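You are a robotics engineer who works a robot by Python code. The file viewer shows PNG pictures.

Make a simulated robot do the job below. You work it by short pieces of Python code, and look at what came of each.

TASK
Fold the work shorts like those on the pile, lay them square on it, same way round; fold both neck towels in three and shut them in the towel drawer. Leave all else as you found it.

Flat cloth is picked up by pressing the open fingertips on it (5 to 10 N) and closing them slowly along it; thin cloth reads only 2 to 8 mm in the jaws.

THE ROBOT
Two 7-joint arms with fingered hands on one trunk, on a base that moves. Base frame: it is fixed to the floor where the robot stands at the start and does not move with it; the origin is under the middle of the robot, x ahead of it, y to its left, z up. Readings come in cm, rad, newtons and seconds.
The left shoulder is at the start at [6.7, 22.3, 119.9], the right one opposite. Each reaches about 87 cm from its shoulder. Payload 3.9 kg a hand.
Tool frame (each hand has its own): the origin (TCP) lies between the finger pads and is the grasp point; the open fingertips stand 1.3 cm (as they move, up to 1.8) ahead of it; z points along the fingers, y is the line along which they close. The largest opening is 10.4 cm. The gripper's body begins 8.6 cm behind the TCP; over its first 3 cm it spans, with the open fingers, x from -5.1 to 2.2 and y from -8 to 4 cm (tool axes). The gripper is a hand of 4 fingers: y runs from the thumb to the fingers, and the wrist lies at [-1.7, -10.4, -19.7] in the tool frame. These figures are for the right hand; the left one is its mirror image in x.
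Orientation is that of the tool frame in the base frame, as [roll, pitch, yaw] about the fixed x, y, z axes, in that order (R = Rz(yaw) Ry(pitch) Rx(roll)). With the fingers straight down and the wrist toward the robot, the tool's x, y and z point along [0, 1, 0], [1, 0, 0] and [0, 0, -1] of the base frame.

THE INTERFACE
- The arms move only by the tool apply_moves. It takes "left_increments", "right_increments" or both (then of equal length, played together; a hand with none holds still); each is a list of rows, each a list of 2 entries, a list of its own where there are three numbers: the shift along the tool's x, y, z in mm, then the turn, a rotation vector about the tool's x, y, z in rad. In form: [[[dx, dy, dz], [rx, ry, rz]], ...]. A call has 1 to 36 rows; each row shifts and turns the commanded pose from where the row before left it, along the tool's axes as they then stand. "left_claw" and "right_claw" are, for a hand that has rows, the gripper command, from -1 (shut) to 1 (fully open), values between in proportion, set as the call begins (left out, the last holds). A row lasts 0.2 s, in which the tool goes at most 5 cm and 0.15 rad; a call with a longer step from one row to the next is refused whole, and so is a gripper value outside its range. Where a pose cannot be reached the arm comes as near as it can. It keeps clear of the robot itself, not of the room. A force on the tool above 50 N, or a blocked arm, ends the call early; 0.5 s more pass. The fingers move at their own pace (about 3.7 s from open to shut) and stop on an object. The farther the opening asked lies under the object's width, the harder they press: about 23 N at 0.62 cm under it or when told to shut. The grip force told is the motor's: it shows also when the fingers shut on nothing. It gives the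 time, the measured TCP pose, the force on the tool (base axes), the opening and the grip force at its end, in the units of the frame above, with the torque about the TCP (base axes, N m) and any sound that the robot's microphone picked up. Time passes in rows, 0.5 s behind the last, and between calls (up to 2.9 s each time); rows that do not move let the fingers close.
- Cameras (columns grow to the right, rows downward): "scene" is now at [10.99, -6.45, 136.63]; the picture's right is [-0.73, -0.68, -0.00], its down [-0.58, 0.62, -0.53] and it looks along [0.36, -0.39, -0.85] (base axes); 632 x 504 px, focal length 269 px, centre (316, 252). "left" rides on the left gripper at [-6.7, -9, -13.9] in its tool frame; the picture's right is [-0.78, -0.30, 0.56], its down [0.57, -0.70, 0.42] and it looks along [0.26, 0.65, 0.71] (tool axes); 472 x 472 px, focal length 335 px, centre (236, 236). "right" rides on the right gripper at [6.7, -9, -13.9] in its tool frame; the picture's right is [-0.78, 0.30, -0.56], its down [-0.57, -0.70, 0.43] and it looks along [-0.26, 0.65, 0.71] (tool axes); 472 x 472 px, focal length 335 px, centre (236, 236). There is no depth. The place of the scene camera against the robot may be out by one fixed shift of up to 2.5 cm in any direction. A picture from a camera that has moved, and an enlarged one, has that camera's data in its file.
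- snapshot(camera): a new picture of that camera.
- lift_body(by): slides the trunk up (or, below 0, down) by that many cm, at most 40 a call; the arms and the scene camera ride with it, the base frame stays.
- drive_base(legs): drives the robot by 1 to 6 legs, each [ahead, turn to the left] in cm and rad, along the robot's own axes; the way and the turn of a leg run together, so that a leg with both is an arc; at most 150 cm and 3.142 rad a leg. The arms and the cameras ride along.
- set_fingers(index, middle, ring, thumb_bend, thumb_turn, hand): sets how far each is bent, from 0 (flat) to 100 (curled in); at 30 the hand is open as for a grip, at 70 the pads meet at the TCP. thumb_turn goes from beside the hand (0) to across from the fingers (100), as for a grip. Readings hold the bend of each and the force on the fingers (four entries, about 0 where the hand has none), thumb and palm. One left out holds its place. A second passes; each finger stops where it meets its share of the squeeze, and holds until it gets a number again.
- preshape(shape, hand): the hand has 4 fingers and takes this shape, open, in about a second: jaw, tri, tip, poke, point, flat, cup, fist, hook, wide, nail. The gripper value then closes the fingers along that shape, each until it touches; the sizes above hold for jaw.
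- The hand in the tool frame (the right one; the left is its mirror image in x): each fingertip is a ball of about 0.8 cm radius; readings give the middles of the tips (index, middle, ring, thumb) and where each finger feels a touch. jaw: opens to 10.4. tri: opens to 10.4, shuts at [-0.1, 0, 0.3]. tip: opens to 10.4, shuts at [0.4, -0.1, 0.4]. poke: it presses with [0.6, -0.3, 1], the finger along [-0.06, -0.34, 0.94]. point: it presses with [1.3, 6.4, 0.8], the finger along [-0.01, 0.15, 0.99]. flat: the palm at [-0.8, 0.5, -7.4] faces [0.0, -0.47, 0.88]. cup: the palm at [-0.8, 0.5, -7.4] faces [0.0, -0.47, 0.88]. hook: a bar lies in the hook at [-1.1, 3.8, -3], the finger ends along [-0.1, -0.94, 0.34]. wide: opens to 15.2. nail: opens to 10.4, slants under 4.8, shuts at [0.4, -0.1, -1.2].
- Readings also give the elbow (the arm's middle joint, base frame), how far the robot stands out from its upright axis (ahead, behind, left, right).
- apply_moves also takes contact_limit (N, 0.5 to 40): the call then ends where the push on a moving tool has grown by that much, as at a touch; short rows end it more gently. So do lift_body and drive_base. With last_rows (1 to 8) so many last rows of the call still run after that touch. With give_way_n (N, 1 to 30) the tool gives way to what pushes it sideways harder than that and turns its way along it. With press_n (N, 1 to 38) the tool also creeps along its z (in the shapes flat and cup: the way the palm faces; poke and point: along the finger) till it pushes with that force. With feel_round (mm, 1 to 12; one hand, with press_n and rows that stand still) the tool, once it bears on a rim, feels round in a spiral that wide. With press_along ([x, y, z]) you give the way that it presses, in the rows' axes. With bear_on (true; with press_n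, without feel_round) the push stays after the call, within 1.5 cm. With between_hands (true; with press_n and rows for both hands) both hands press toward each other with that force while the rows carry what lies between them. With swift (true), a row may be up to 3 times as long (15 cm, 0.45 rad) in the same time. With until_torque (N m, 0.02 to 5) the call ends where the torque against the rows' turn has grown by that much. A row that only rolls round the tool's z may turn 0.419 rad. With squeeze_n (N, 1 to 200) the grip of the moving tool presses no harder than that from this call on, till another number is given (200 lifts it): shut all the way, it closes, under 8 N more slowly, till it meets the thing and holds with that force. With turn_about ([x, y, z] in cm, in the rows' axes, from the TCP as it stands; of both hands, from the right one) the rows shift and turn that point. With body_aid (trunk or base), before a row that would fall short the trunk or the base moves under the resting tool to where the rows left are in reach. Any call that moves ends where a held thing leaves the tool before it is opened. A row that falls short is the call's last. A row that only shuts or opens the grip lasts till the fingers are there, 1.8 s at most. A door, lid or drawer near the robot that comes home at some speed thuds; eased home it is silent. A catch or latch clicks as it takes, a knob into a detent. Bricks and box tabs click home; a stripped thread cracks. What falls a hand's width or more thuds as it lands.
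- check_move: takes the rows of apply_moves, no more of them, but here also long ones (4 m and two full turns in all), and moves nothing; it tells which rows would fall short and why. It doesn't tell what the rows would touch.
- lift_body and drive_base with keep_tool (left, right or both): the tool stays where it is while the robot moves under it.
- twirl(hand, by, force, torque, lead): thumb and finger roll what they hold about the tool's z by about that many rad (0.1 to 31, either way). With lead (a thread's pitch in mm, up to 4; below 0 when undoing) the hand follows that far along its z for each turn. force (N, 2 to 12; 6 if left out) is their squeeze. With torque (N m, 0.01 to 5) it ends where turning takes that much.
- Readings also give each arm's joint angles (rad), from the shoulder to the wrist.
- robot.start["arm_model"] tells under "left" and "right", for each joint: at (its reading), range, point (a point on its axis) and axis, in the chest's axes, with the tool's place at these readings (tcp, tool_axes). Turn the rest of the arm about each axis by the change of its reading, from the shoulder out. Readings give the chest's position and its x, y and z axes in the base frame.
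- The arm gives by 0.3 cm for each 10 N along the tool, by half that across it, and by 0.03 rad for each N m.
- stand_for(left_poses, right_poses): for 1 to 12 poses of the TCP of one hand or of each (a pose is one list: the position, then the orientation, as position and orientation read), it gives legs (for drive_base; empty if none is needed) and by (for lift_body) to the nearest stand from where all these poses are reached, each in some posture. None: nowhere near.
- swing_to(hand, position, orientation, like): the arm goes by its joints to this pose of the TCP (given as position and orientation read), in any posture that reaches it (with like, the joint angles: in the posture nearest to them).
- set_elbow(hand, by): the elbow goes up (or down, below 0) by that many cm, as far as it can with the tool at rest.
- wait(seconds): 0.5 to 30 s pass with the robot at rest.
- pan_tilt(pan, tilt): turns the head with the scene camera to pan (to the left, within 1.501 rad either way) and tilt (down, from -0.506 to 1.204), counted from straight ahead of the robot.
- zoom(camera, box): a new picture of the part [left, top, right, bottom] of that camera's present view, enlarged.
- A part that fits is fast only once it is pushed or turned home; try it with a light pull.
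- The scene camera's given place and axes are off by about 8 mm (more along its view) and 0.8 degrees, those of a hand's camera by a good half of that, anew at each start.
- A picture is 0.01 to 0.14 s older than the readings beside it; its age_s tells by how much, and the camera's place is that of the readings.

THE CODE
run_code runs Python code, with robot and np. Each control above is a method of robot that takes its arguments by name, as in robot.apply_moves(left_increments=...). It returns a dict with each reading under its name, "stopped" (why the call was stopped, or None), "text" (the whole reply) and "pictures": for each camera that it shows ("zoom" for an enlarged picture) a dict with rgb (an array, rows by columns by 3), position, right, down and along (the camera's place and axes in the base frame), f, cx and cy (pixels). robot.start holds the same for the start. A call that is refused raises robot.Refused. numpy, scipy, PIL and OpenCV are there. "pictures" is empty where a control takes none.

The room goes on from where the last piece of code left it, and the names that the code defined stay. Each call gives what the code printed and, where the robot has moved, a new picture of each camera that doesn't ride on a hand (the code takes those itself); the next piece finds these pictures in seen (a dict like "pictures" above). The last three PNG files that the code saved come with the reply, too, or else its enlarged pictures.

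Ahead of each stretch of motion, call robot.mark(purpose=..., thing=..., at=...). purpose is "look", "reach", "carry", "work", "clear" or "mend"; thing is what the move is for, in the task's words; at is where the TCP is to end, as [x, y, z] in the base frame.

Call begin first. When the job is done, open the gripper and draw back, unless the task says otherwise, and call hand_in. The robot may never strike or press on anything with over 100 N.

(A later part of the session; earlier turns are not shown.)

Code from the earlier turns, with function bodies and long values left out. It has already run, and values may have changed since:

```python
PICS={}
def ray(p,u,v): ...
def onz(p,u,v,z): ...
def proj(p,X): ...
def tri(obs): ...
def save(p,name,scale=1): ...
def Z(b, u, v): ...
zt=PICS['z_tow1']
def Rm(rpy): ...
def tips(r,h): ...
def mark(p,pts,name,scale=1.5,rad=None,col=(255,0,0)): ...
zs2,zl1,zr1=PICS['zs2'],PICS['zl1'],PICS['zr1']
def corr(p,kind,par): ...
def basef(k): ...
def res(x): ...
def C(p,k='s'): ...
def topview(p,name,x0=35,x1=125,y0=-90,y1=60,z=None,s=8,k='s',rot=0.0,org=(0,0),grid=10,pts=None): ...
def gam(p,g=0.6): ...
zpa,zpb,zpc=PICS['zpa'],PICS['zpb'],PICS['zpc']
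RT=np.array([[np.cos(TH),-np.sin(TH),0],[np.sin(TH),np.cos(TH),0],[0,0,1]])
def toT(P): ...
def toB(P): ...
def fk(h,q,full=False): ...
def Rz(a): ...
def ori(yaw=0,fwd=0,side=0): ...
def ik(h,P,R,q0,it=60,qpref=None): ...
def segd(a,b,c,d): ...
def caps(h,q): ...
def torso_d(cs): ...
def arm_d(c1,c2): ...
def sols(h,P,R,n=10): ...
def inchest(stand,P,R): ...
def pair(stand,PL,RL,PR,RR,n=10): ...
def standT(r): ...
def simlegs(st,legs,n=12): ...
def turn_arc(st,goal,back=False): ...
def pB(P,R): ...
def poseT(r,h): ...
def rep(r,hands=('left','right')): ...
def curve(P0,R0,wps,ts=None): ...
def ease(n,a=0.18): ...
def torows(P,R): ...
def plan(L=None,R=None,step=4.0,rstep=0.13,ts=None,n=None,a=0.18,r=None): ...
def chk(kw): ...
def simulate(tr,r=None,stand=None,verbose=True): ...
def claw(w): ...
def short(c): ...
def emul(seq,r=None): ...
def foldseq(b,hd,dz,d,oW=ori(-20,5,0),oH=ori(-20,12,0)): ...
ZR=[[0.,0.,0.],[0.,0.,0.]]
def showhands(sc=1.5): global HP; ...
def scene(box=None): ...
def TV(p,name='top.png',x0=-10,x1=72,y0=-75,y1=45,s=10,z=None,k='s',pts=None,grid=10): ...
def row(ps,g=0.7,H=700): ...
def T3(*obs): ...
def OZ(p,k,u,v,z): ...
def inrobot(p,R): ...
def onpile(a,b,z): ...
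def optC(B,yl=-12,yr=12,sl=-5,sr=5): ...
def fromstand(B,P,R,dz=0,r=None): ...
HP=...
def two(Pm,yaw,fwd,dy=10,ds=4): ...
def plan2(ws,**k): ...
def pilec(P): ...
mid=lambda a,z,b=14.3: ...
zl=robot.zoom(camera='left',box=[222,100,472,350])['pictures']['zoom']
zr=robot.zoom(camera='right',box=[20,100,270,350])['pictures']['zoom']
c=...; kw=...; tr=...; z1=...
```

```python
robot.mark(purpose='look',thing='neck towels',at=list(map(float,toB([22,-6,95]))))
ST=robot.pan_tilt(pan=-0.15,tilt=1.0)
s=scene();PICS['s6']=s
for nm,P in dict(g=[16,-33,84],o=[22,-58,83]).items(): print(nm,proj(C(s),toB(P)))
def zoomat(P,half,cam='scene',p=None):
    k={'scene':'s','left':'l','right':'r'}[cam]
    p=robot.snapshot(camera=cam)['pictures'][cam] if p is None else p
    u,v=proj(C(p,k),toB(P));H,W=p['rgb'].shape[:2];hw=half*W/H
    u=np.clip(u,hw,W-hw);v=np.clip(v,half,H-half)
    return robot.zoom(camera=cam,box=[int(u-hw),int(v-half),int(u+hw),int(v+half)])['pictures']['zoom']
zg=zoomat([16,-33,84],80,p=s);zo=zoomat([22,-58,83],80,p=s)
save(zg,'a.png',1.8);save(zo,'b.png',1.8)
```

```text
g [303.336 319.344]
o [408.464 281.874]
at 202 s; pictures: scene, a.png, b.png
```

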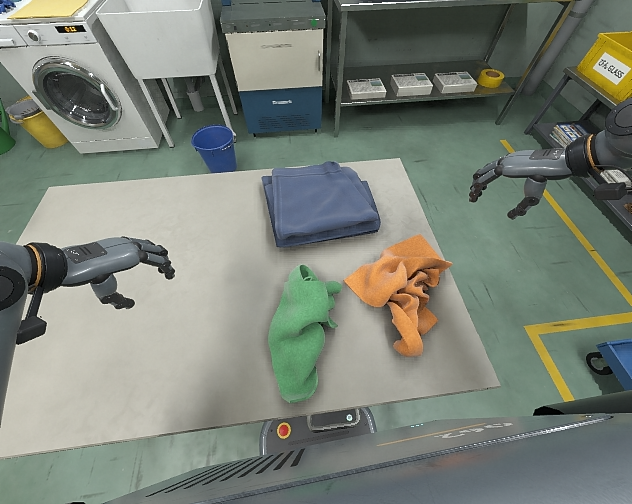

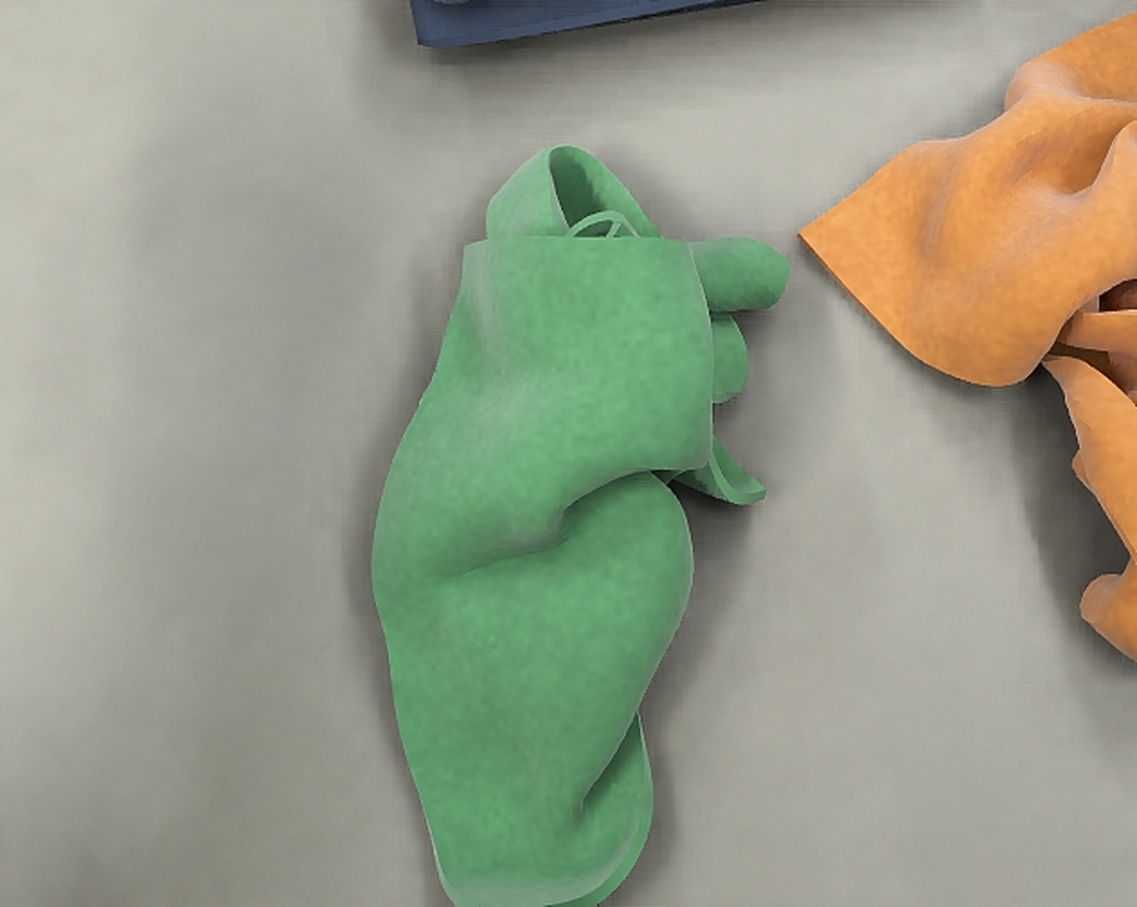

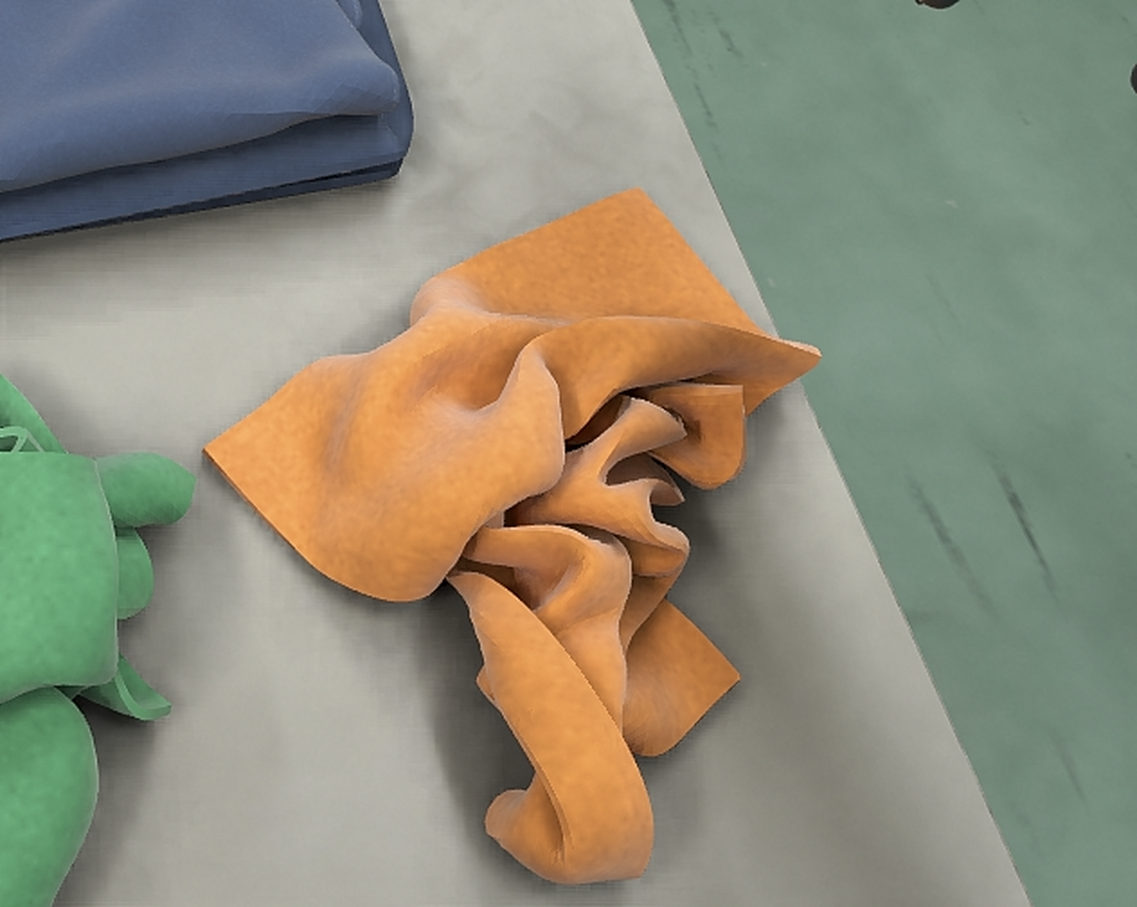

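```python
zg2=robot.zoom(camera='scene',box=[245,330,345,410])['pictures']['zoom']
zg3=robot.zoom(camera='scene',box=[255,255,355,335])['pictures']['zoom']
zl=robot.zoom(camera='left',box=[302,0,472,170])['pictures']['zoom']
save(row([zg2,zg3],0.9,620),'a.png');save(row([zl,zr1],0.9,750),'b.png')
print('O1',OZ(zo,'s',204/1.8,452/1.8,80.1),'O2',OZ(zo,'s',639/1.8,188/1.8,80.1),'O3',OZ(zo,'s',740/1.8,678/1.8,80.1))
print('O2 by hand',OZ(HP['r'],'r',(945-708)/1.5,397/1.5,80.1),T3((HP['r'],'r',(945-708)/1.5,397/1.5),(zo,'s',639/1.8,188/1.8)))
print('O1 tri',T3((zo,'s',204/1.8,452/1.8),(zt,'s',235,126),(zpc,'r',365/2,800/2)))
print('G1',T3((zg,'s',464/1.8,245/1.8),(HP['l'],'l',526/1.5,168/1.5),(zt,'s',74,88)))
```

```text
O1 [ 25.7 -43.7  80.1] O2 [ 36.8 -67.   80.1] O3 [ 13.1 -62.8  80.1]
O2 by hand [ 36.3 -66.6  80.1] (array([ 36.2, -66.7,  80.6]), array([0.17, 0.17]))
O1 tri (array([ 25.6, -43.5,  80.4]), array([0.17, 0.17, 0.15]))
G1 (array([ 25.6, -29.4,  83.5]), array([0.26, 0.23, 0.42]))
at 202 s; pictures: a.png, b.png
```

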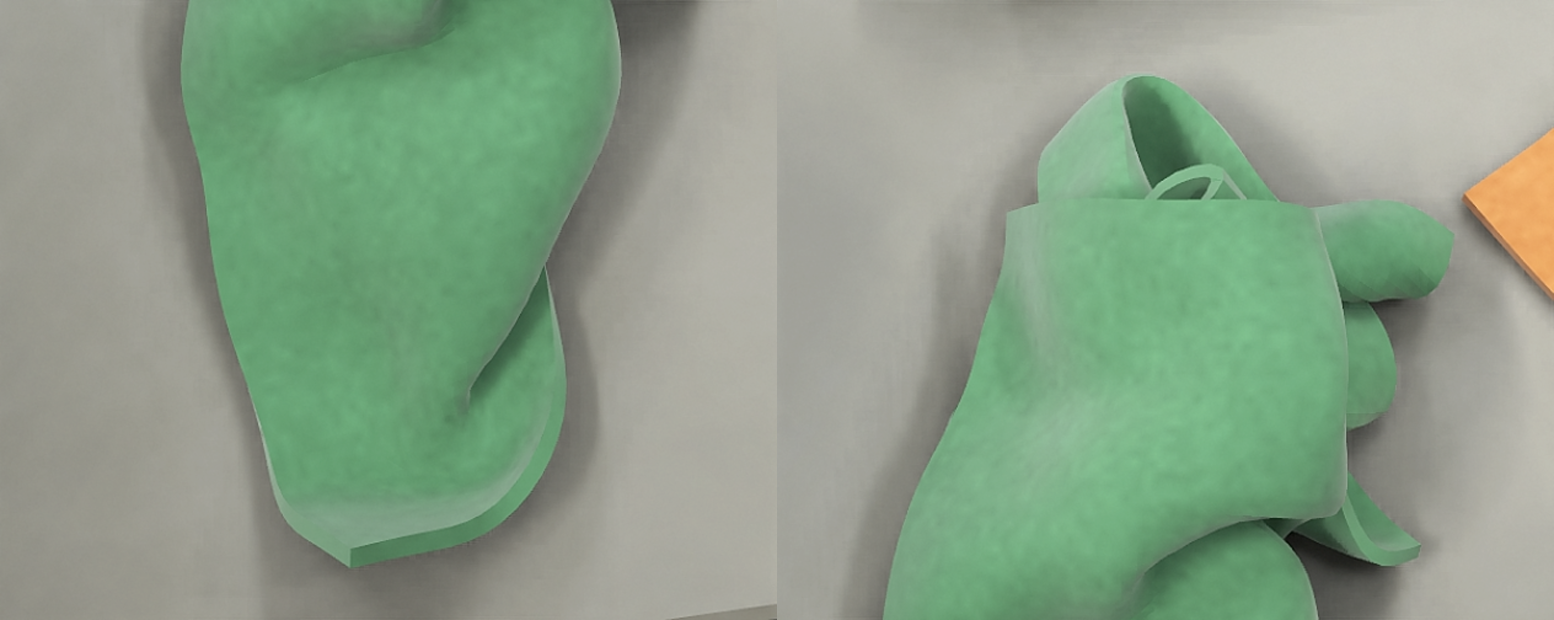

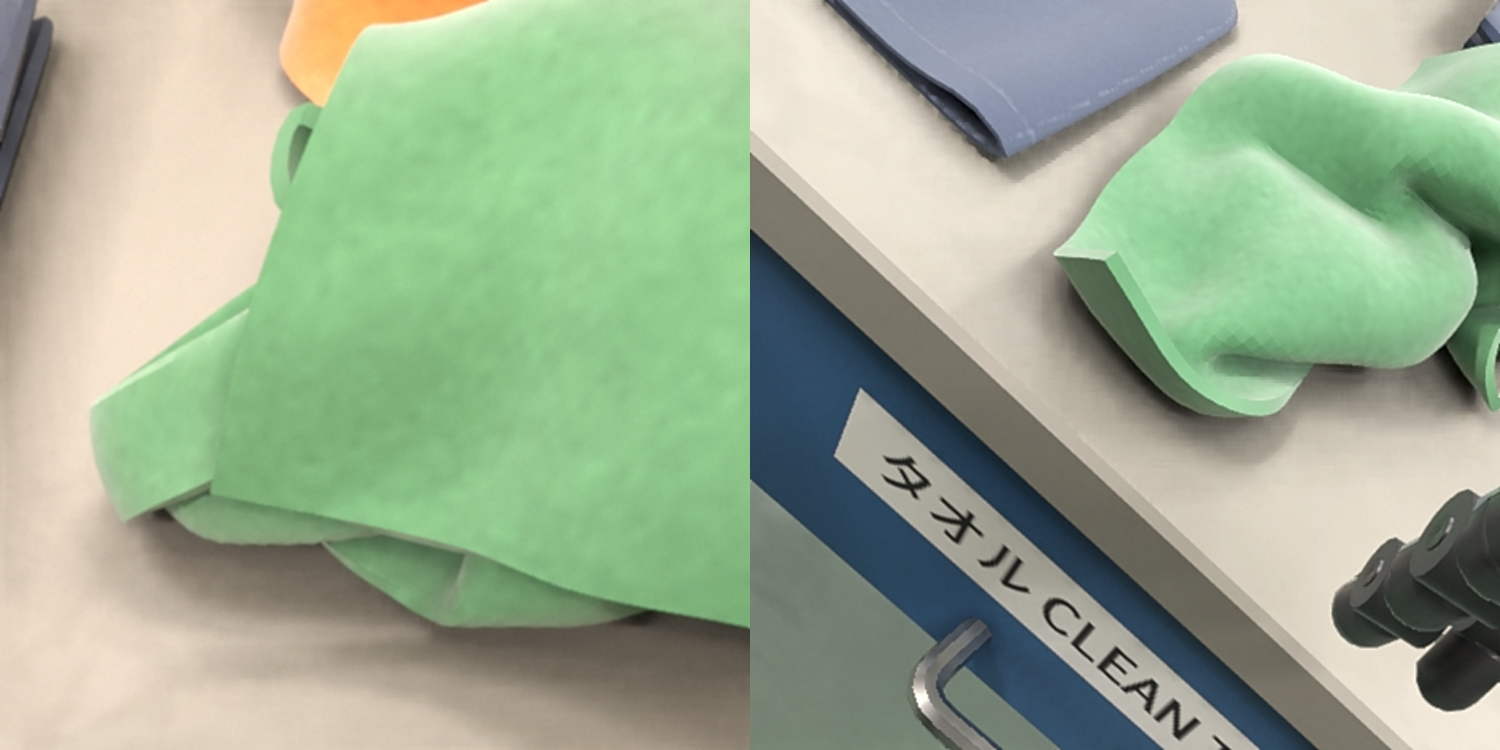

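```python
a=620/504
G2,e=T3((zg2,'s',352/a,556/a),(zr1,'r',230,159),(zs2,'s',343,131));print('G2',G2,e)
print('G2 left bend',T3((zg2,'s',285/a,520/a),(zr1,'r',193,160),(zs2,'s',296,127)))
print('G2 right rim',T3((zg2,'s',500/a,525/a),(zr1,'r',305,256),(zs2,'s',385,143)))
def greenseq(B):
    return [(B,None,([8,-33,95],ori(10))),(B,None,([1.5,-28.8,82.3],ori(0))),(B,None,([8,-22,105],ori(0,0,10))),(B,([20,30,97],ori(0,0,-40)),([20,6,122],ori(0,20,25))),
      (B,([20,13,96],ori(0,0,-80)),([20,6,122],ori(0,20,25))),(B,([25,35,120],ori(0,20,-25)),([25,10,120],ori(0,20,25))),(B,([48,35,136],ori(0,40,-25)),([48,10,136],ori(0,40,25))),
      (B,([10,35,103],ori(0,0,-25)),([10,10,103],ori(0,0,25))),(B,([28,35,84],ori(0,0,-15)),([28,10,84],ori(0,0,15)))]
for B in ([-26,10,3,123.6],[-26,10,3,132],[-28,10,0,130],[-27,14,0,130]): print(B,emul(greenseq(B)))
```

```text
G2 [  1.3 -28.9  83.7] [0.14 0.09 0.06]
G2 left bend (array([  2.6, -27.1,  81.3]), array([0.29, 0.02, 0.29]))
G2 right rim (array([  1.9, -32.8,  82. ]), array([0.4 , 0.73, 0.46]))
[-26, 10, 3, 123.6] left hand would fall short: row 8, 9 (row 8: joint 4, 6 at its end (1 is at the shoulder); short by 12.5 cm and 0.175 rad; another posture of the arm  | right hand would fall short: row 3, 4, 5, 6, 7, 8, 9 (row 3: joint 2, 4 at its end (1 is at the shoulder); short by 21.7 cm and 0.157 rad; another pos
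[-26, 10, 3, 132] right hand would fall short: row 3, 4, 5, 6, 7, 8, 9 (row 3: joint 4, 5 at its end (1 is at the shoulder); short by 11.7 cm and 0.087 rad; another pos
[-28, 10, 0, 130] left hand would fall short: row 8 (row 8: joint 1, 4 at its end (1 is at the shoulder); short by 4.6 cm and 0.07 rad; another posture of the arm reach | right hand would fall short: row 2, 3, 4, 5, 6, 7, 8, 9 (row 2: joint 1 at its end (1 is at the shoulder); short by 4.9 cm and 0.052 rad; another post
[-27, 14, 0, 130] left hand would fall short: row 8, 9 (row 8: joint 1, 4 at its end (1 is at the shoulder); short by 8.1 cm and 0.122 rad; another posture of the arm r | right hand would fall short: row 3, 4, 5, 6, 7, 8, 9 (row 3: joint 4, 5 at its end (1 is at the shoulder); short by 6.2 cm and 0.035 rad; another post
at 202 s; pictures: scene
```

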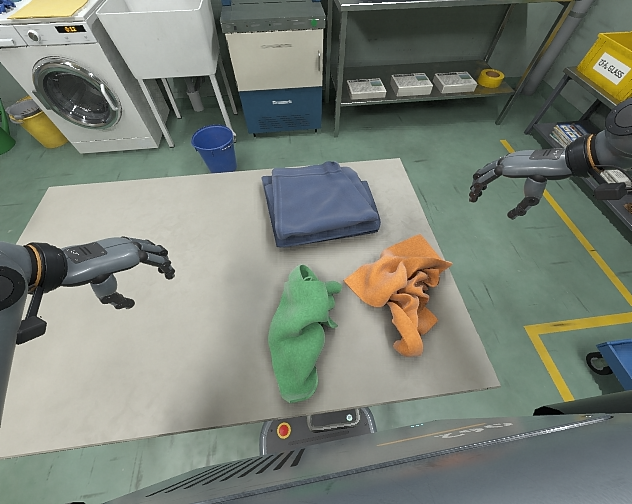

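```python
def greenseq(B,B2):
    return [(B,None,([12,-33,92],ori(15))),(B,None,([1.5,-28.8,82.3],ori(0))),(B,None,([12,-20,102],ori(0,5,10))),(B,([22,30,97],ori(0,0,-40)),([24,4,122],ori(0,20,25))),
      (B,([24,11,96],ori(0,0,-80)),([24,4,122],ori(0,20,25))),(B,([28,33,120],ori(0,20,-25)),([28,8,120],ori(0,20,25))),(B2,([50,35,136],ori(0,40,-25)),([50,10,136],ori(0,40,25))),
      (B2,([14,35,103],ori(0,-5,-25)),([14,10,103],ori(0,-5,25))),(B2,([32,35,84],ori(0,0,-15)),([32,10,84],ori(0,0,15)))]
for B,B2 in (([-35,8,0,123.6],[-30,14,5,123.6]),([-36,10,0,130],[-30,12,5,130]),([-34,12,0,130],[-34,12,0,130]),([-33,14,0,123.6],[-33,14,0,123.6])): print(B,emul(greenseq(B,B2)))
```

```text
[-35, 8, 0, 123.6] every row is in reach
[-36, 10, 0, 130] every row is in reach
[-34, 12, 0, 130] every row is in reach
[-33, 14, 0, 123.6] right hand would fall short: row 3, 4, 5, 6, 7, 8, 9 (row 3: joint 2, 5 at its end (1 is at the shoulder); short by 2.6 cm and 0.017 rad; another post
at 202 s; pictures: scene
```

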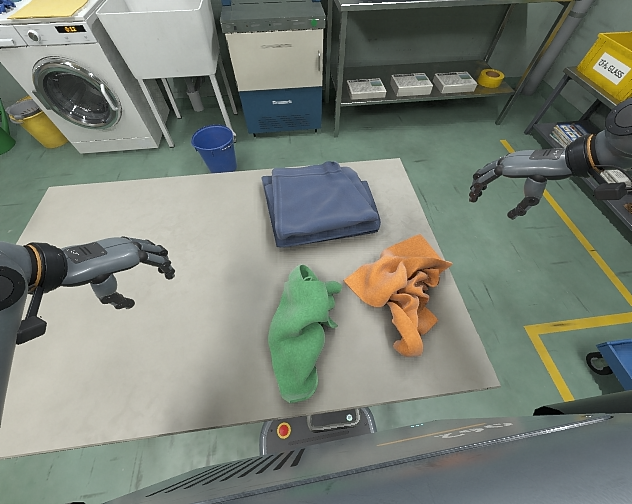

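```python
def tdt(st,goal,back=False):
    wrap=lambda a:(a+np.pi)%(2*np.pi)-np.pi
    d=np.array(goal[:2])-st[:2];b=np.arctan2(d[1],d[0])+(np.pi if back else 0)
    return [[0.0,float(wrap(b-np.radians(st[2])))],[float((-1 if back else 1)*np.hypot(*d)),0.0],[0.0,float(wrap(np.radians(goal[2])-b))]]
robot.mark(purpose='reach',thing='green neck towel',at=list(map(float,toB([1.5,-28.9,89]))))
ST=robot.lift_body(by=6)
legs=tdt(standT(ST),(-34,12,0),True);print(legs)
ST=robot.drive_base(legs=legs);rep(ST)
kw,tr=plan(R=[([5,-29,96],ori(15)),([1.4,-28.9,88.5],ori(0))],step=2.5)
c=chk(kw)
if 'every row is in reach' in c['text']:
    ST=robot.apply_moves(**kw,right_claw=claw(5));rep(ST)
    ST=robot.pan_tilt(pan=-0.25,tilt=0.85)
    zr=robot.snapshot(camera='right')['pictures']['right']
    T_=tips(ST,'right');T2=T_.copy();T2[:,2]=82
    mark(C(zr,'r'),list(T2)+[toB(G2)],'a.png',scale=2,rad=0.8)
```

```text
[[0.0, -1.2448853887810731], [-48.83853049976941, 0.0], [0.0, 1.2175933267844377]]
t 212.6 stopped: None stand [-34.229  12.055  -1.203 129.6  ]
  left P [  6.25  37.96 101.01] z [ 0.   -0.01 -1.  ] y [ 0.67 -0.74  0.01] F [-0.1 -0.3 -0.4] w 5.94 gf 0.0 ff [0.0, 0.0, 0.1, 0.0, 0.0, 0.1]
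      q [-0.272, 0.602, 0.164, 2.464, 1.031, -1.513, -0.386] elbow [-31.5  51.1 106.3]
  right P [ 10.88 -30.42 103.68] z [ 0.  0. -1.] y [0.79 0.61 0.  ] F [-0.1 -0.2  0.1] w 5.76 gf 0.0 ff [0.0, 0.0, 0.0, 0.0, 0.0, 0.0]
      q [0.908, 2.018, -1.276, 2.086, 2.239, -0.55, -0.724] elbow [-27.2 -37.4 140.4]
check: every row is in reach
right fingertips at the last pose, as now bent (base frame): [[52.1, -28.3, 88.1], [51.8, -30.4, 88.1], [51.5, -32.6, 88.4], [44.4, -28.2, 88.2]]
t 215.3 stopped: None stand [-34.181  12.072  -1.226 129.65 ]
  left P [  6.3   37.97 100.99] z [ 0.   -0.01 -1.  ] y [ 0.67 -0.74  0.01] F [-0.1 -0.3 -0.4] w 5.94 gf 0.1 ff [0.0, 0.0, 0.0, 0.0, 0.0, 0.0]
      q [-0.272, 0.602, 0.164, 2.464, 1.03, -1.513, -0.386] elbow [-31.5  51.  106.4]
  right P [  1.4  -28.92  88.53] z [ 0.  0. -1.] y [1. 0. 0.] F [ 0.3  0.  -0.4] w 4.86 gf 0.0 ff [0.0, 0.1, 0.0, 0.0, 0.0, 0.0]
      q [1.442, 1.885, -2.581, 2.025, -0.902, -0.293, 2.546] elbow [-25.4 -38.3 137.4]
  > right joints allow a turn about the tool's z of: [1.745, 0.0]
at 216 s; pictures: scene, a.png
```

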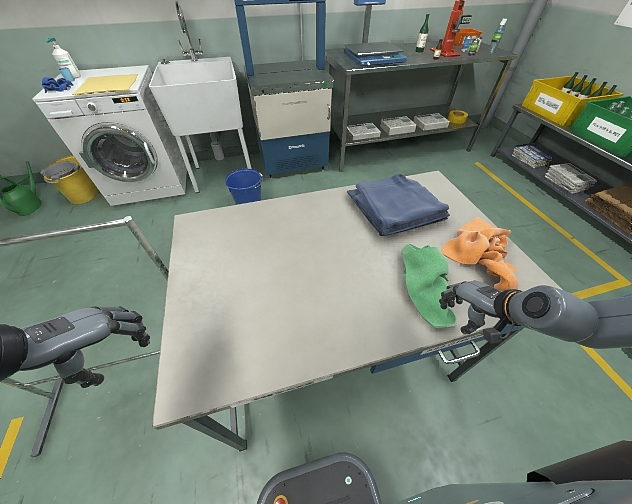

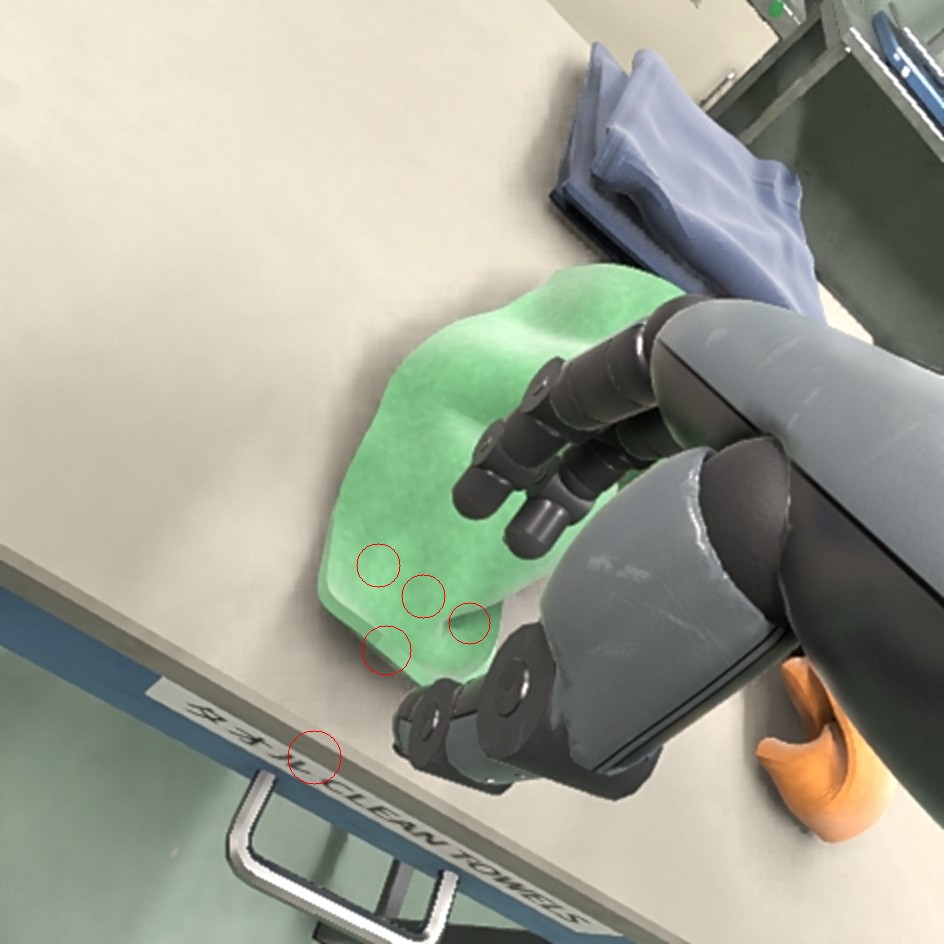

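```python
B=standT(ST)
print(emul(greenseq(B,B)[1:]))
for q in sols('right',*inchest(B,[1.4,-28.9,88.5],ori(0)),12): print(q.round(2),(fk('right',q,True)[2][3]+[B[0],B[1],B[3]]).round(0))
```

```text
every row is in reach
[-0.33 -0.13  0.44  2.24  0.37 -1.36 -0.54] [-34.  -7. 101.]
[-0.71  0.83  0.06  2.25  0.54 -0.79  0.31] [-43. -30. 115.]
[-0.77  1.09 -0.01  2.23  0.46 -0.62  0.6 ] [-41. -35. 120.]
[-0.26 -0.22  0.51  2.24  0.33 -1.4  -0.63] [-32.  -5. 101.]
[-0.69  0.74  0.09  2.25  0.55 -0.84  0.23] [-43. -29. 113.]
[-0.4  -0.03  0.38  2.25  0.42 -1.3  -0.45] [-36. -10. 102.]
[-0.64  0.63  0.37  1.99 -2.19  0.9   2.85] [-42. -27. 111.]
[-0.66  0.74  0.34  1.99 -2.16  0.83  2.92] [-42. -29. 113.]
[-0.75  1.    0.02  2.24  0.5  -0.68  0.49] [-41. -33. 118.]
[-0.58  0.36  0.2   2.25  0.53 -1.08 -0.11] [-42. -20. 106.]
[-0.52  0.21  0.26  2.25  0.5  -1.17 -0.24] [-40. -16. 104.]
[-0.15 -0.33  0.62  2.24  0.27 -1.45 -0.75] [-29.  -3. 102.]
at 216 s; pictures: scene
```

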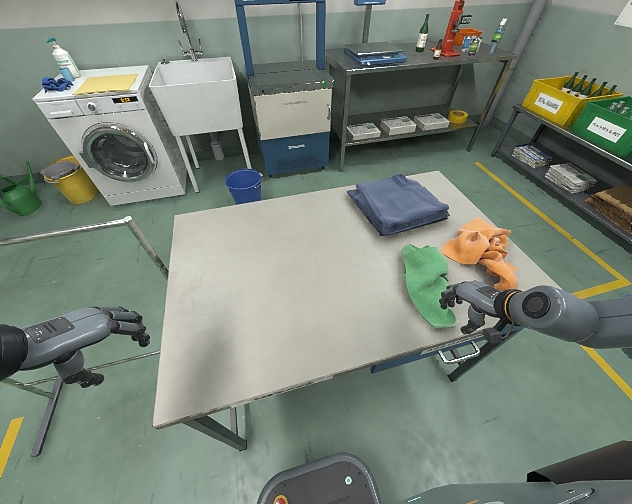

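```python
ST=robot.set_elbow(hand='right',by=-22);rep(ST,('right',))
robot.mark(purpose='reach',thing='green neck towel',at=list(map(float,toB([1.6,-29.0,82.2]))))
kw,tr=plan(R=[([1.5,-29.0,82.3],ori(0))],step=1.3)
c=chk(kw)
if 'every row is in reach' in c['text']:
    ST=robot.apply_moves(**kw,contact_limit=5);rep(ST,('right',))
    zr0=robot.zoom(camera='right',box=[120,190,360,430])['pictures']['zoom']
    zs0=zoomat([2,-29,83],30)
    save(row([zr0,zs0],1),'a.png')
```

```text
t 219.6 stopped: None stand [-34.194  12.091  -1.232 129.59 ]
  right P [  1.4  -28.87  88.53] z [ 0.  0. -1.] y [ 1. -0.  0.] F [-0.1  0.2  0. ] w 4.86 gf 0.1 ff [0.1, 0.1, 0.0, 0.0, 0.1, 0.0]
      q [-0.595, 1.854, -0.471, 2.047, -0.618, -0.278, 2.285] elbow [-28.3 -38.7 135.6]
  > right hand out of reach, approached as far as the arm can: row 1
check: every row is in reach
right fingertips at the last pose, as now bent (base frame): [[51.8, -28.4, 81.9], [51.4, -30.5, 81.9], [51.2, -32.6, 82.2], [45.0, -28.4, 82.0]]
t 222.6 stopped: None stand [-34.205  12.099  -1.232 129.59 ]
  right P [  1.5  -28.99  82.27] z [ 0.  0. -1.] y [ 1. -0.  0.] F [-0.1 -0.2  0. ] w 4.86 gf 0.1 ff [0.1, 0.0, 0.0, 0.0, 0.1, 0.1]
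      q [-0.353, 1.566, -0.726, 1.916, -0.492, -0.29, 1.943] elbow [-30.5 -39.2 127.5]
  > right joints allow a turn about the tool's z of: [2.443, -5.585]
at 223 s; pictures: scene, a.png
```

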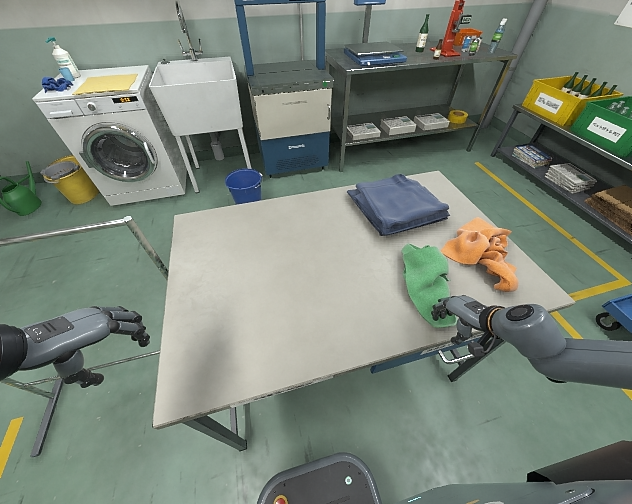

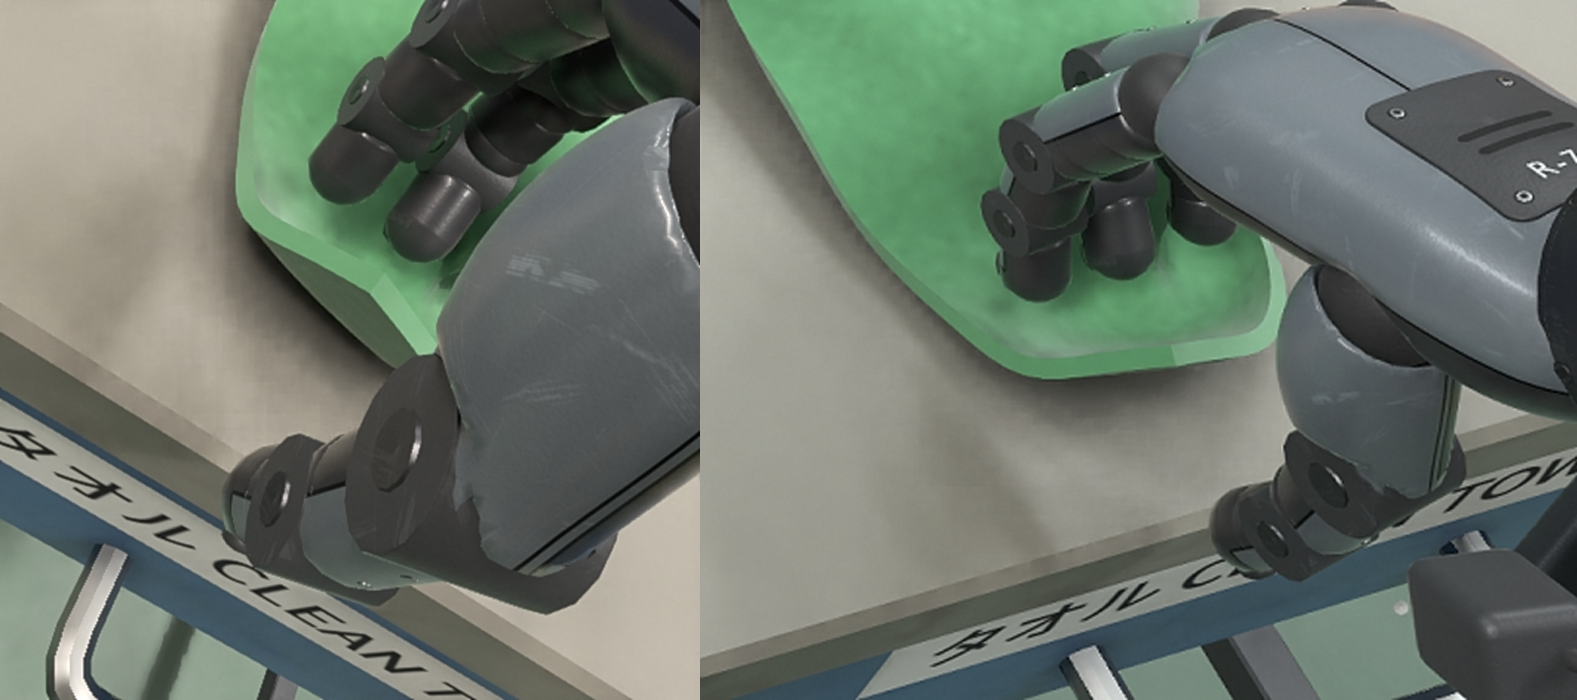

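```python
robot.mark(purpose='work',thing='green neck towel',at=list(map(float,toB([1.7,-29,81.7]))))
kw,tr=plan(R=[([1.8,-29.0,81.7],None)],n=3,a=0)
kw['right_increments']+= [ZR]*7
ST=robot.apply_moves(**kw,right_claw=-1);rep(ST,('right',))
zr0=robot.zoom(camera='right',box=[120,190,360,430])['pictures']['zoom']
zs0=zoomat([2,-29,83],30)
save(row([zr0,zs0],1),'a.png')
```

```text
t 225.0 stopped: None stand [-34.206  12.109  -1.226 129.58 ]
  right P [  1.76 -29.06  81.71] z [ 0.  0. -1.] y [ 1. -0.  0.] F [0.1 0.  1.3] w 0.0 gf 17.0 ff [0.1, 0.0, 0.0, 0.0, 0.1, 0.0]
      q [-0.328, 1.545, -0.747, 1.897, -0.482, -0.288, 1.923] elbow [-30.5 -39.1 126.8]
  > right joints allow a turn about the tool's z of: [2.443, -5.585]
at 225 s; pictures: scene, a.png
```

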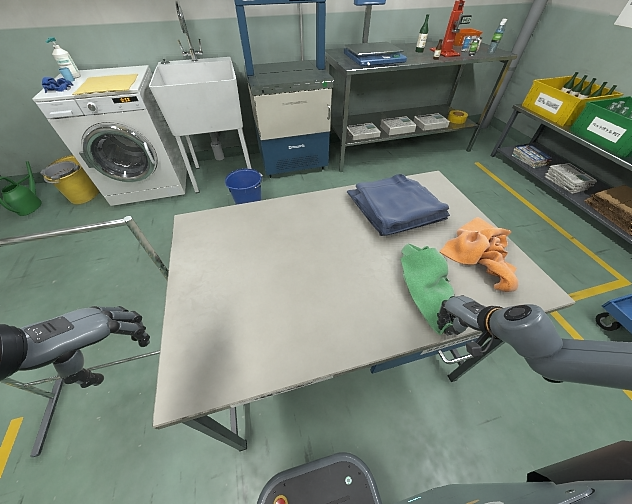

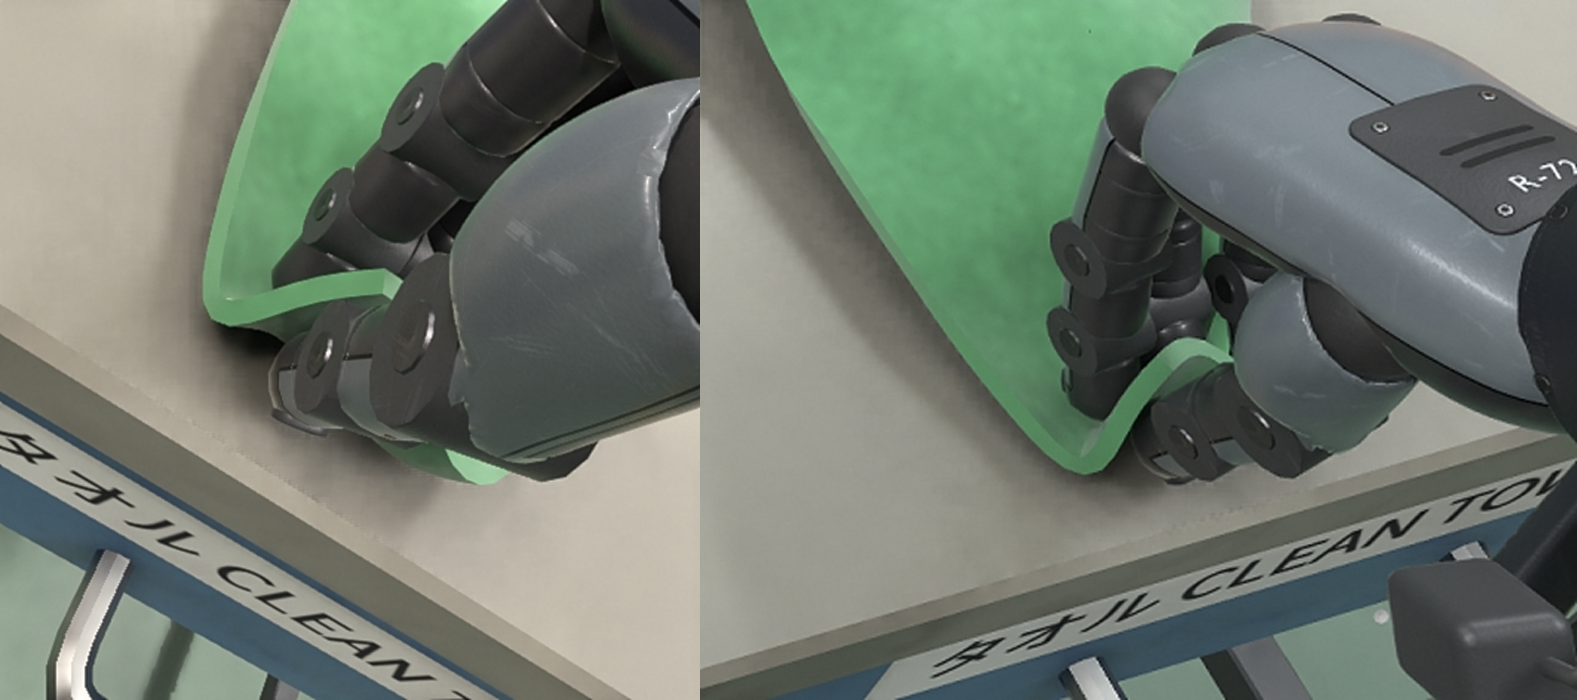

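```python
robot.mark(purpose='carry',thing='green neck towel',at=list(map(float,toB([25,2,124]))))
kw,tr=plan(R=[([8,-27,96],ori(0,3,4)),([17,-14,112],ori(0,12,14)),([25,2,124],ori(0,22,25))],L=[([12,38,100],ori(-35,0,-15)),([18,35,99],ori(-18,0,-42)),([22,30,98],ori(0,0,-70))],ts=[0,.3,.66,1],step=3)
c=chk(kw);simulate(tr)
if 'every row is in reach' in c['text']:
    ST=robot.apply_moves(**kw,left_claw=claw(7));rep(ST)
    ST=robot.pan_tilt(pan=-0.1,tilt=0.72)
    showhands()
    z1=zoomat([25,2,100],130);save(z1,'a.png',1.8)
```

```text
check: every row is in reach
left fingertips at the last pose, as now bent (base frame): [[80.8, 25.3, 98.8], [80.9, 26.0, 96.8], [81.1, 27.1, 94.9], [73.3, 26.8, 97.9]]
right fingertips at the last pose, as now bent (base frame): [[76.9, -0.6, 124.0], [76.9, -2.2, 123.1], [76.3, -4.0, 122.6], [75.5, -1.2, 123.1]]
ik err 0.04 arm-arm 31.5 torso L,R 7.2 20.2 {'left': array([ 0.051,  0.144,  0.271,  1.787,  1.275, -1.227,  0.226]), 'right': array([-0.614,  2.523,  0.516,  2.08 ,  0.11 , -0.262,  2.688])}
t 230.8 stopped: None stand [-34.195  12.1    -1.226 129.57 ]
  left P [21.97 30.03 97.99] z [-0.   -0.94 -0.34] y [ 1. -0.  0.] F [-0.1 -0.7  0.3] w 6.98 gf 0.0 ff [0.0, 0.0, 0.0, 0.0, 0.1, 0.0]
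      q [0.026, 0.229, 0.209, 1.789, 1.34, -1.155, 0.244] elbow [-22.8  41.2 101.6]
  right P [ 25.04   2.28 123.78] z [ 0.33  0.42 -0.84] y [0.93 0.   0.37] F [-0.2  0.1 -0.3] w 0.0 gf 23.1 ff [0.1, 0.1, 0.1, 0.0, 0.0, 0.0]
      q [-0.731, 2.468, 0.658, 2.105, 0.305, -0.323, 2.429] elbow [-15.9 -28.9 147.9]
  > left joints allow a turn about the tool's z of: [1.745, -2.967]
  > right joints allow a turn about the tool's z of: [0.873, -0.349]
at 234 s; pictures: scene, hands.png, a.png
```

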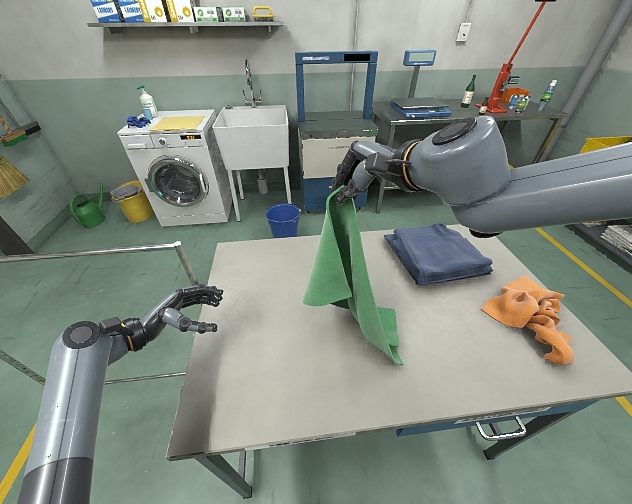

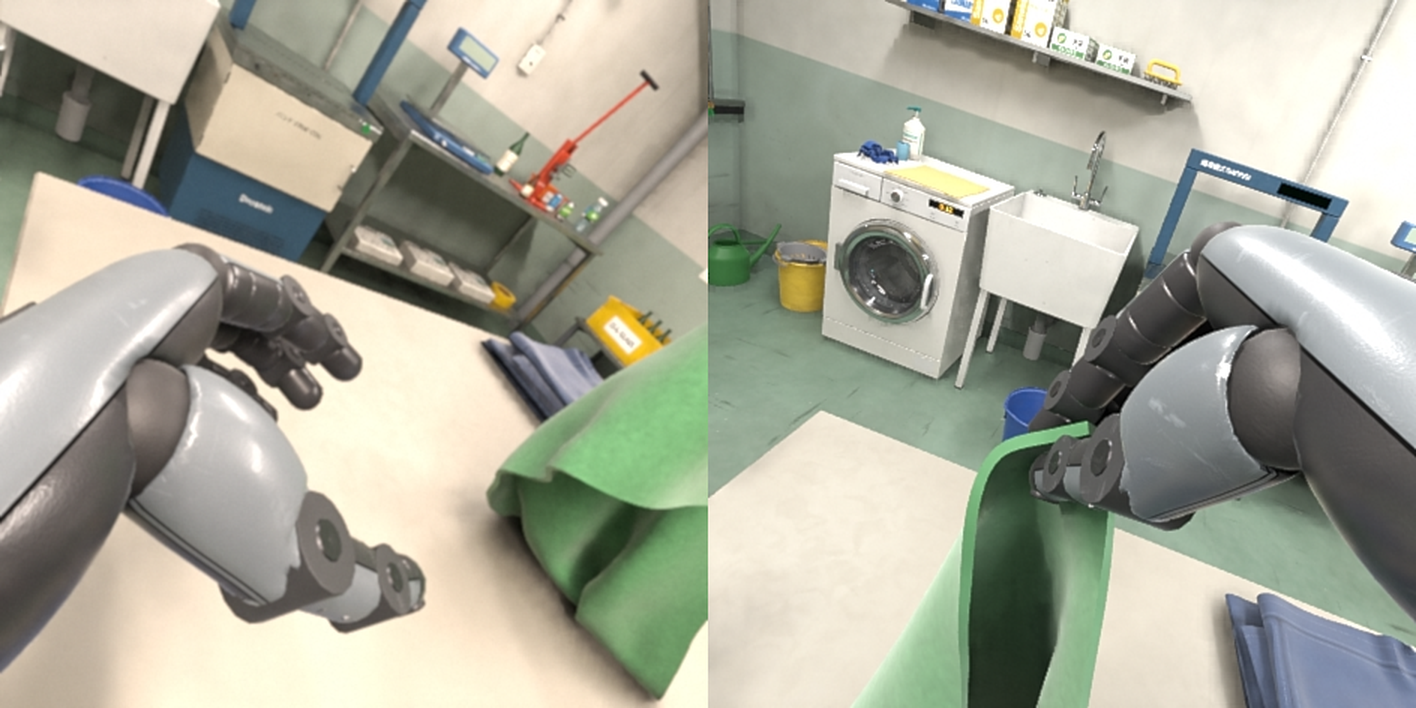

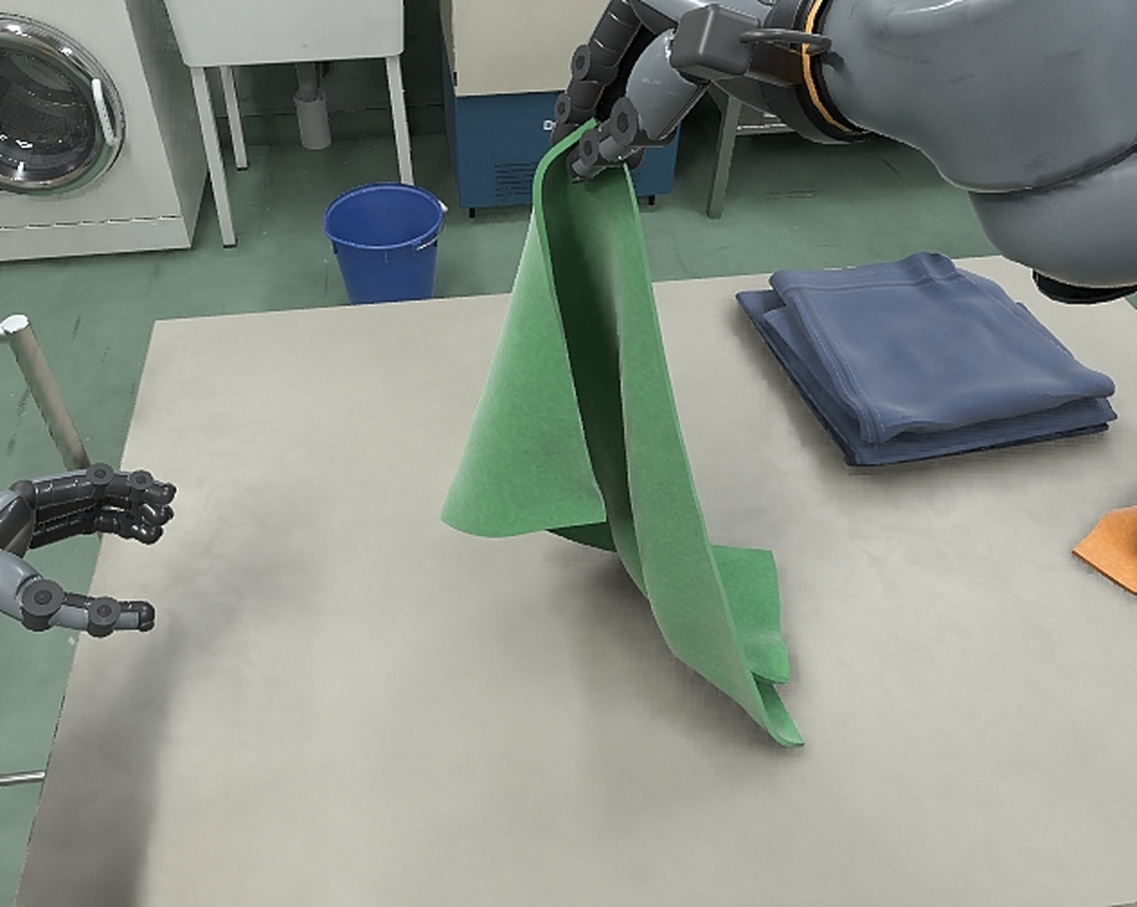

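```python
PR,RR=poseT(ST,'right')
def onray(p,k,u,v,P0,d):
    o,dr=ray(C(p,k),u,v);o=toT(o);dr=dr@RT;b=dr@(o-P0);c=(o-P0)@(o-P0)-d*d;D=b*b-c
    return [(o+dr*t).round(1) for t in (-b-np.sqrt(max(D,0)),-b+np.sqrt(max(D,0)))]
print('G1',[onray(z1,'s',606/1.8,521/1.8,PR,d) for d in (23,24.5,26)])
print('flap left',T3((z1,'s',442/1.8,517/1.8),(HP['l'],'l',552/1.5,468/1.5)))
G3=OZ(z1,'s',802/1.8,744/1.8,80.2);G4=OZ(z1,'s',772/1.8,550/1.8,80.2);print(G3,G4,np.linalg.norm(G3-PR),np.linalg.norm(G4-PR),np.linalg.norm(G3-G4))
B=standT(ST)
for yr,sr,fr in ((-90,10,0),(-90,30,0),(-110,20,0),(-90,30,15)):
  for PRn in ([28,2,124],[30,-8,124]):
    for yl in (60,85):
        g=np.array(PRn)+[-6,4,-23]
        print((yr,sr,fr),PRn,yl,emul([(B,(g+[-6,12,0],ori(yl/2,0,-80)),(PRn,ori(yr/2,10,sr))),(B,(g+[-5,2,0],ori(yl,0,-90)),(PRn,ori(yr,fr,sr))),(B,(g,ori(yl,0,-90)),None),(B,([30,25,115],ori(10,10,-40)),([30,4,120],ori(-10,15,25)))])[:130])
```

```text
G1 [[array([  2.4,   5.8, 121.7]), array([ 17.5,   1.2, 102.1])], [array([  0.9,   6.3, 123.7]), array([ 19.1,   0.7, 100.1])], [array([ -0.5,   6.7, 125.5]), array([20.5,  0.3, 98.3])]]
flap left (array([24.8, 11. , 95.3]), array([0.17, 0.17]))
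[ 12.2 -14.   80.2] [ 29.4 -17.8  80.2] 48.249544403883974 48.16807957796136 17.614766532656628
(-90, 10, 0) [28, 2, 124] 60 left hand would fall short: row 4 (row 4: joint 5 at its end (1 is at the shoulder); short by 13.9 cm and 0.663 rad; another postu
(-90, 10, 0) [28, 2, 124] 85 left hand would fall short: row 4 (row 4: joint 5 at its end (1 is at the shoulder); short by 10.8 cm and 0.646 rad; another postu
(-90, 10, 0) [30, -8, 124] 60 left hand would fall short: row 4 (row 4: joint 5 at its end (1 is at the shoulder); short by 17.2 cm and 0.628 rad; another postu
(-90, 10, 0) [30, -8, 124] 85 left hand would fall short: row 2, 3, 4 (row 2: the arm would meet the robot's body; short by 1.0 cm and 0.087 rad; another postur
(-90, 30, 0) [28, 2, 124] 60 left hand would fall short: row 4 (row 4: joint 5 at its end (1 is at the shoulder); short by 13.9 cm and 0.663 rad; another postu
(-90, 30, 0) [28, 2, 124] 85 left hand would fall short: row 4 (row 4: joint 5 at its end (1 is at the shoulder); short by 10.8 cm and 0.646 rad; another postu
(-90, 30, 0) [30, -8, 124] 60 left hand would fall short: row 4 (row 4: joint 5 at its end (1 is at the shoulder); short by 17.2 cm and 0.628 rad; another postu
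(-90, 30, 0) [30, -8, 124] 85 left hand would fall short: row 2, 3, 4 (row 2: the arm would meet the robot's body; short by 1.2 cm and 0.087 rad; another postur
(-110, 20, 0) [28, 2, 124] 60 left hand would fall short: row 4 (row 4: joint 5 at its end (1 is at the shoulder); short by 13.6 cm and 0.646 rad; another postu
(-110, 20, 0) [28, 2, 124] 85 left hand would fall short: row 4 (row 4: joint 5 at its end (1 is at the shoulder); short by 10.9 cm and 0.646 rad; another postu
(-110, 20, 0) [30, -8, 124] 60 left hand would fall short: row 4 (row 4: joint 5 at its end (1 is at the shoulder); short by 17.1 cm and 0.628 rad; another postu
(-110, 20, 0) [30, -8, 124] 85 left hand would fall short: row 2, 3, 4 (row 2: the arm would meet the robot's body; short by 0.9 cm and 0.07 rad; another posture
(-90, 30, 15) [28, 2, 124] 60 left hand would fall short: row 4 (row 4: joint 5 at its end (1 is at the shoulder); short by 13.9 cm and 0.663 rad; another postu
(-90, 30, 15) [28, 2, 124] 85 left hand would fall short: row 4 (row 4: joint 5 at its end (1 is at the shoulder); short by 10.8 cm and 0.646 rad; another postu
(-90, 30, 15) [30, -8, 124] 60 left hand would fall short: row 4 (row 4: joint 5 at its end (1 is at the shoulder); short by 17.2 cm and 0.628 rad; another postu
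(-90, 30, 15) [30, -8, 124] 85 left hand would fall short: row 2, 3, 4 (row 2: the arm would meet the robot's body; short by 1.2 cm and 0.087 rad; another postur
at 235 s; pictures: scene
```

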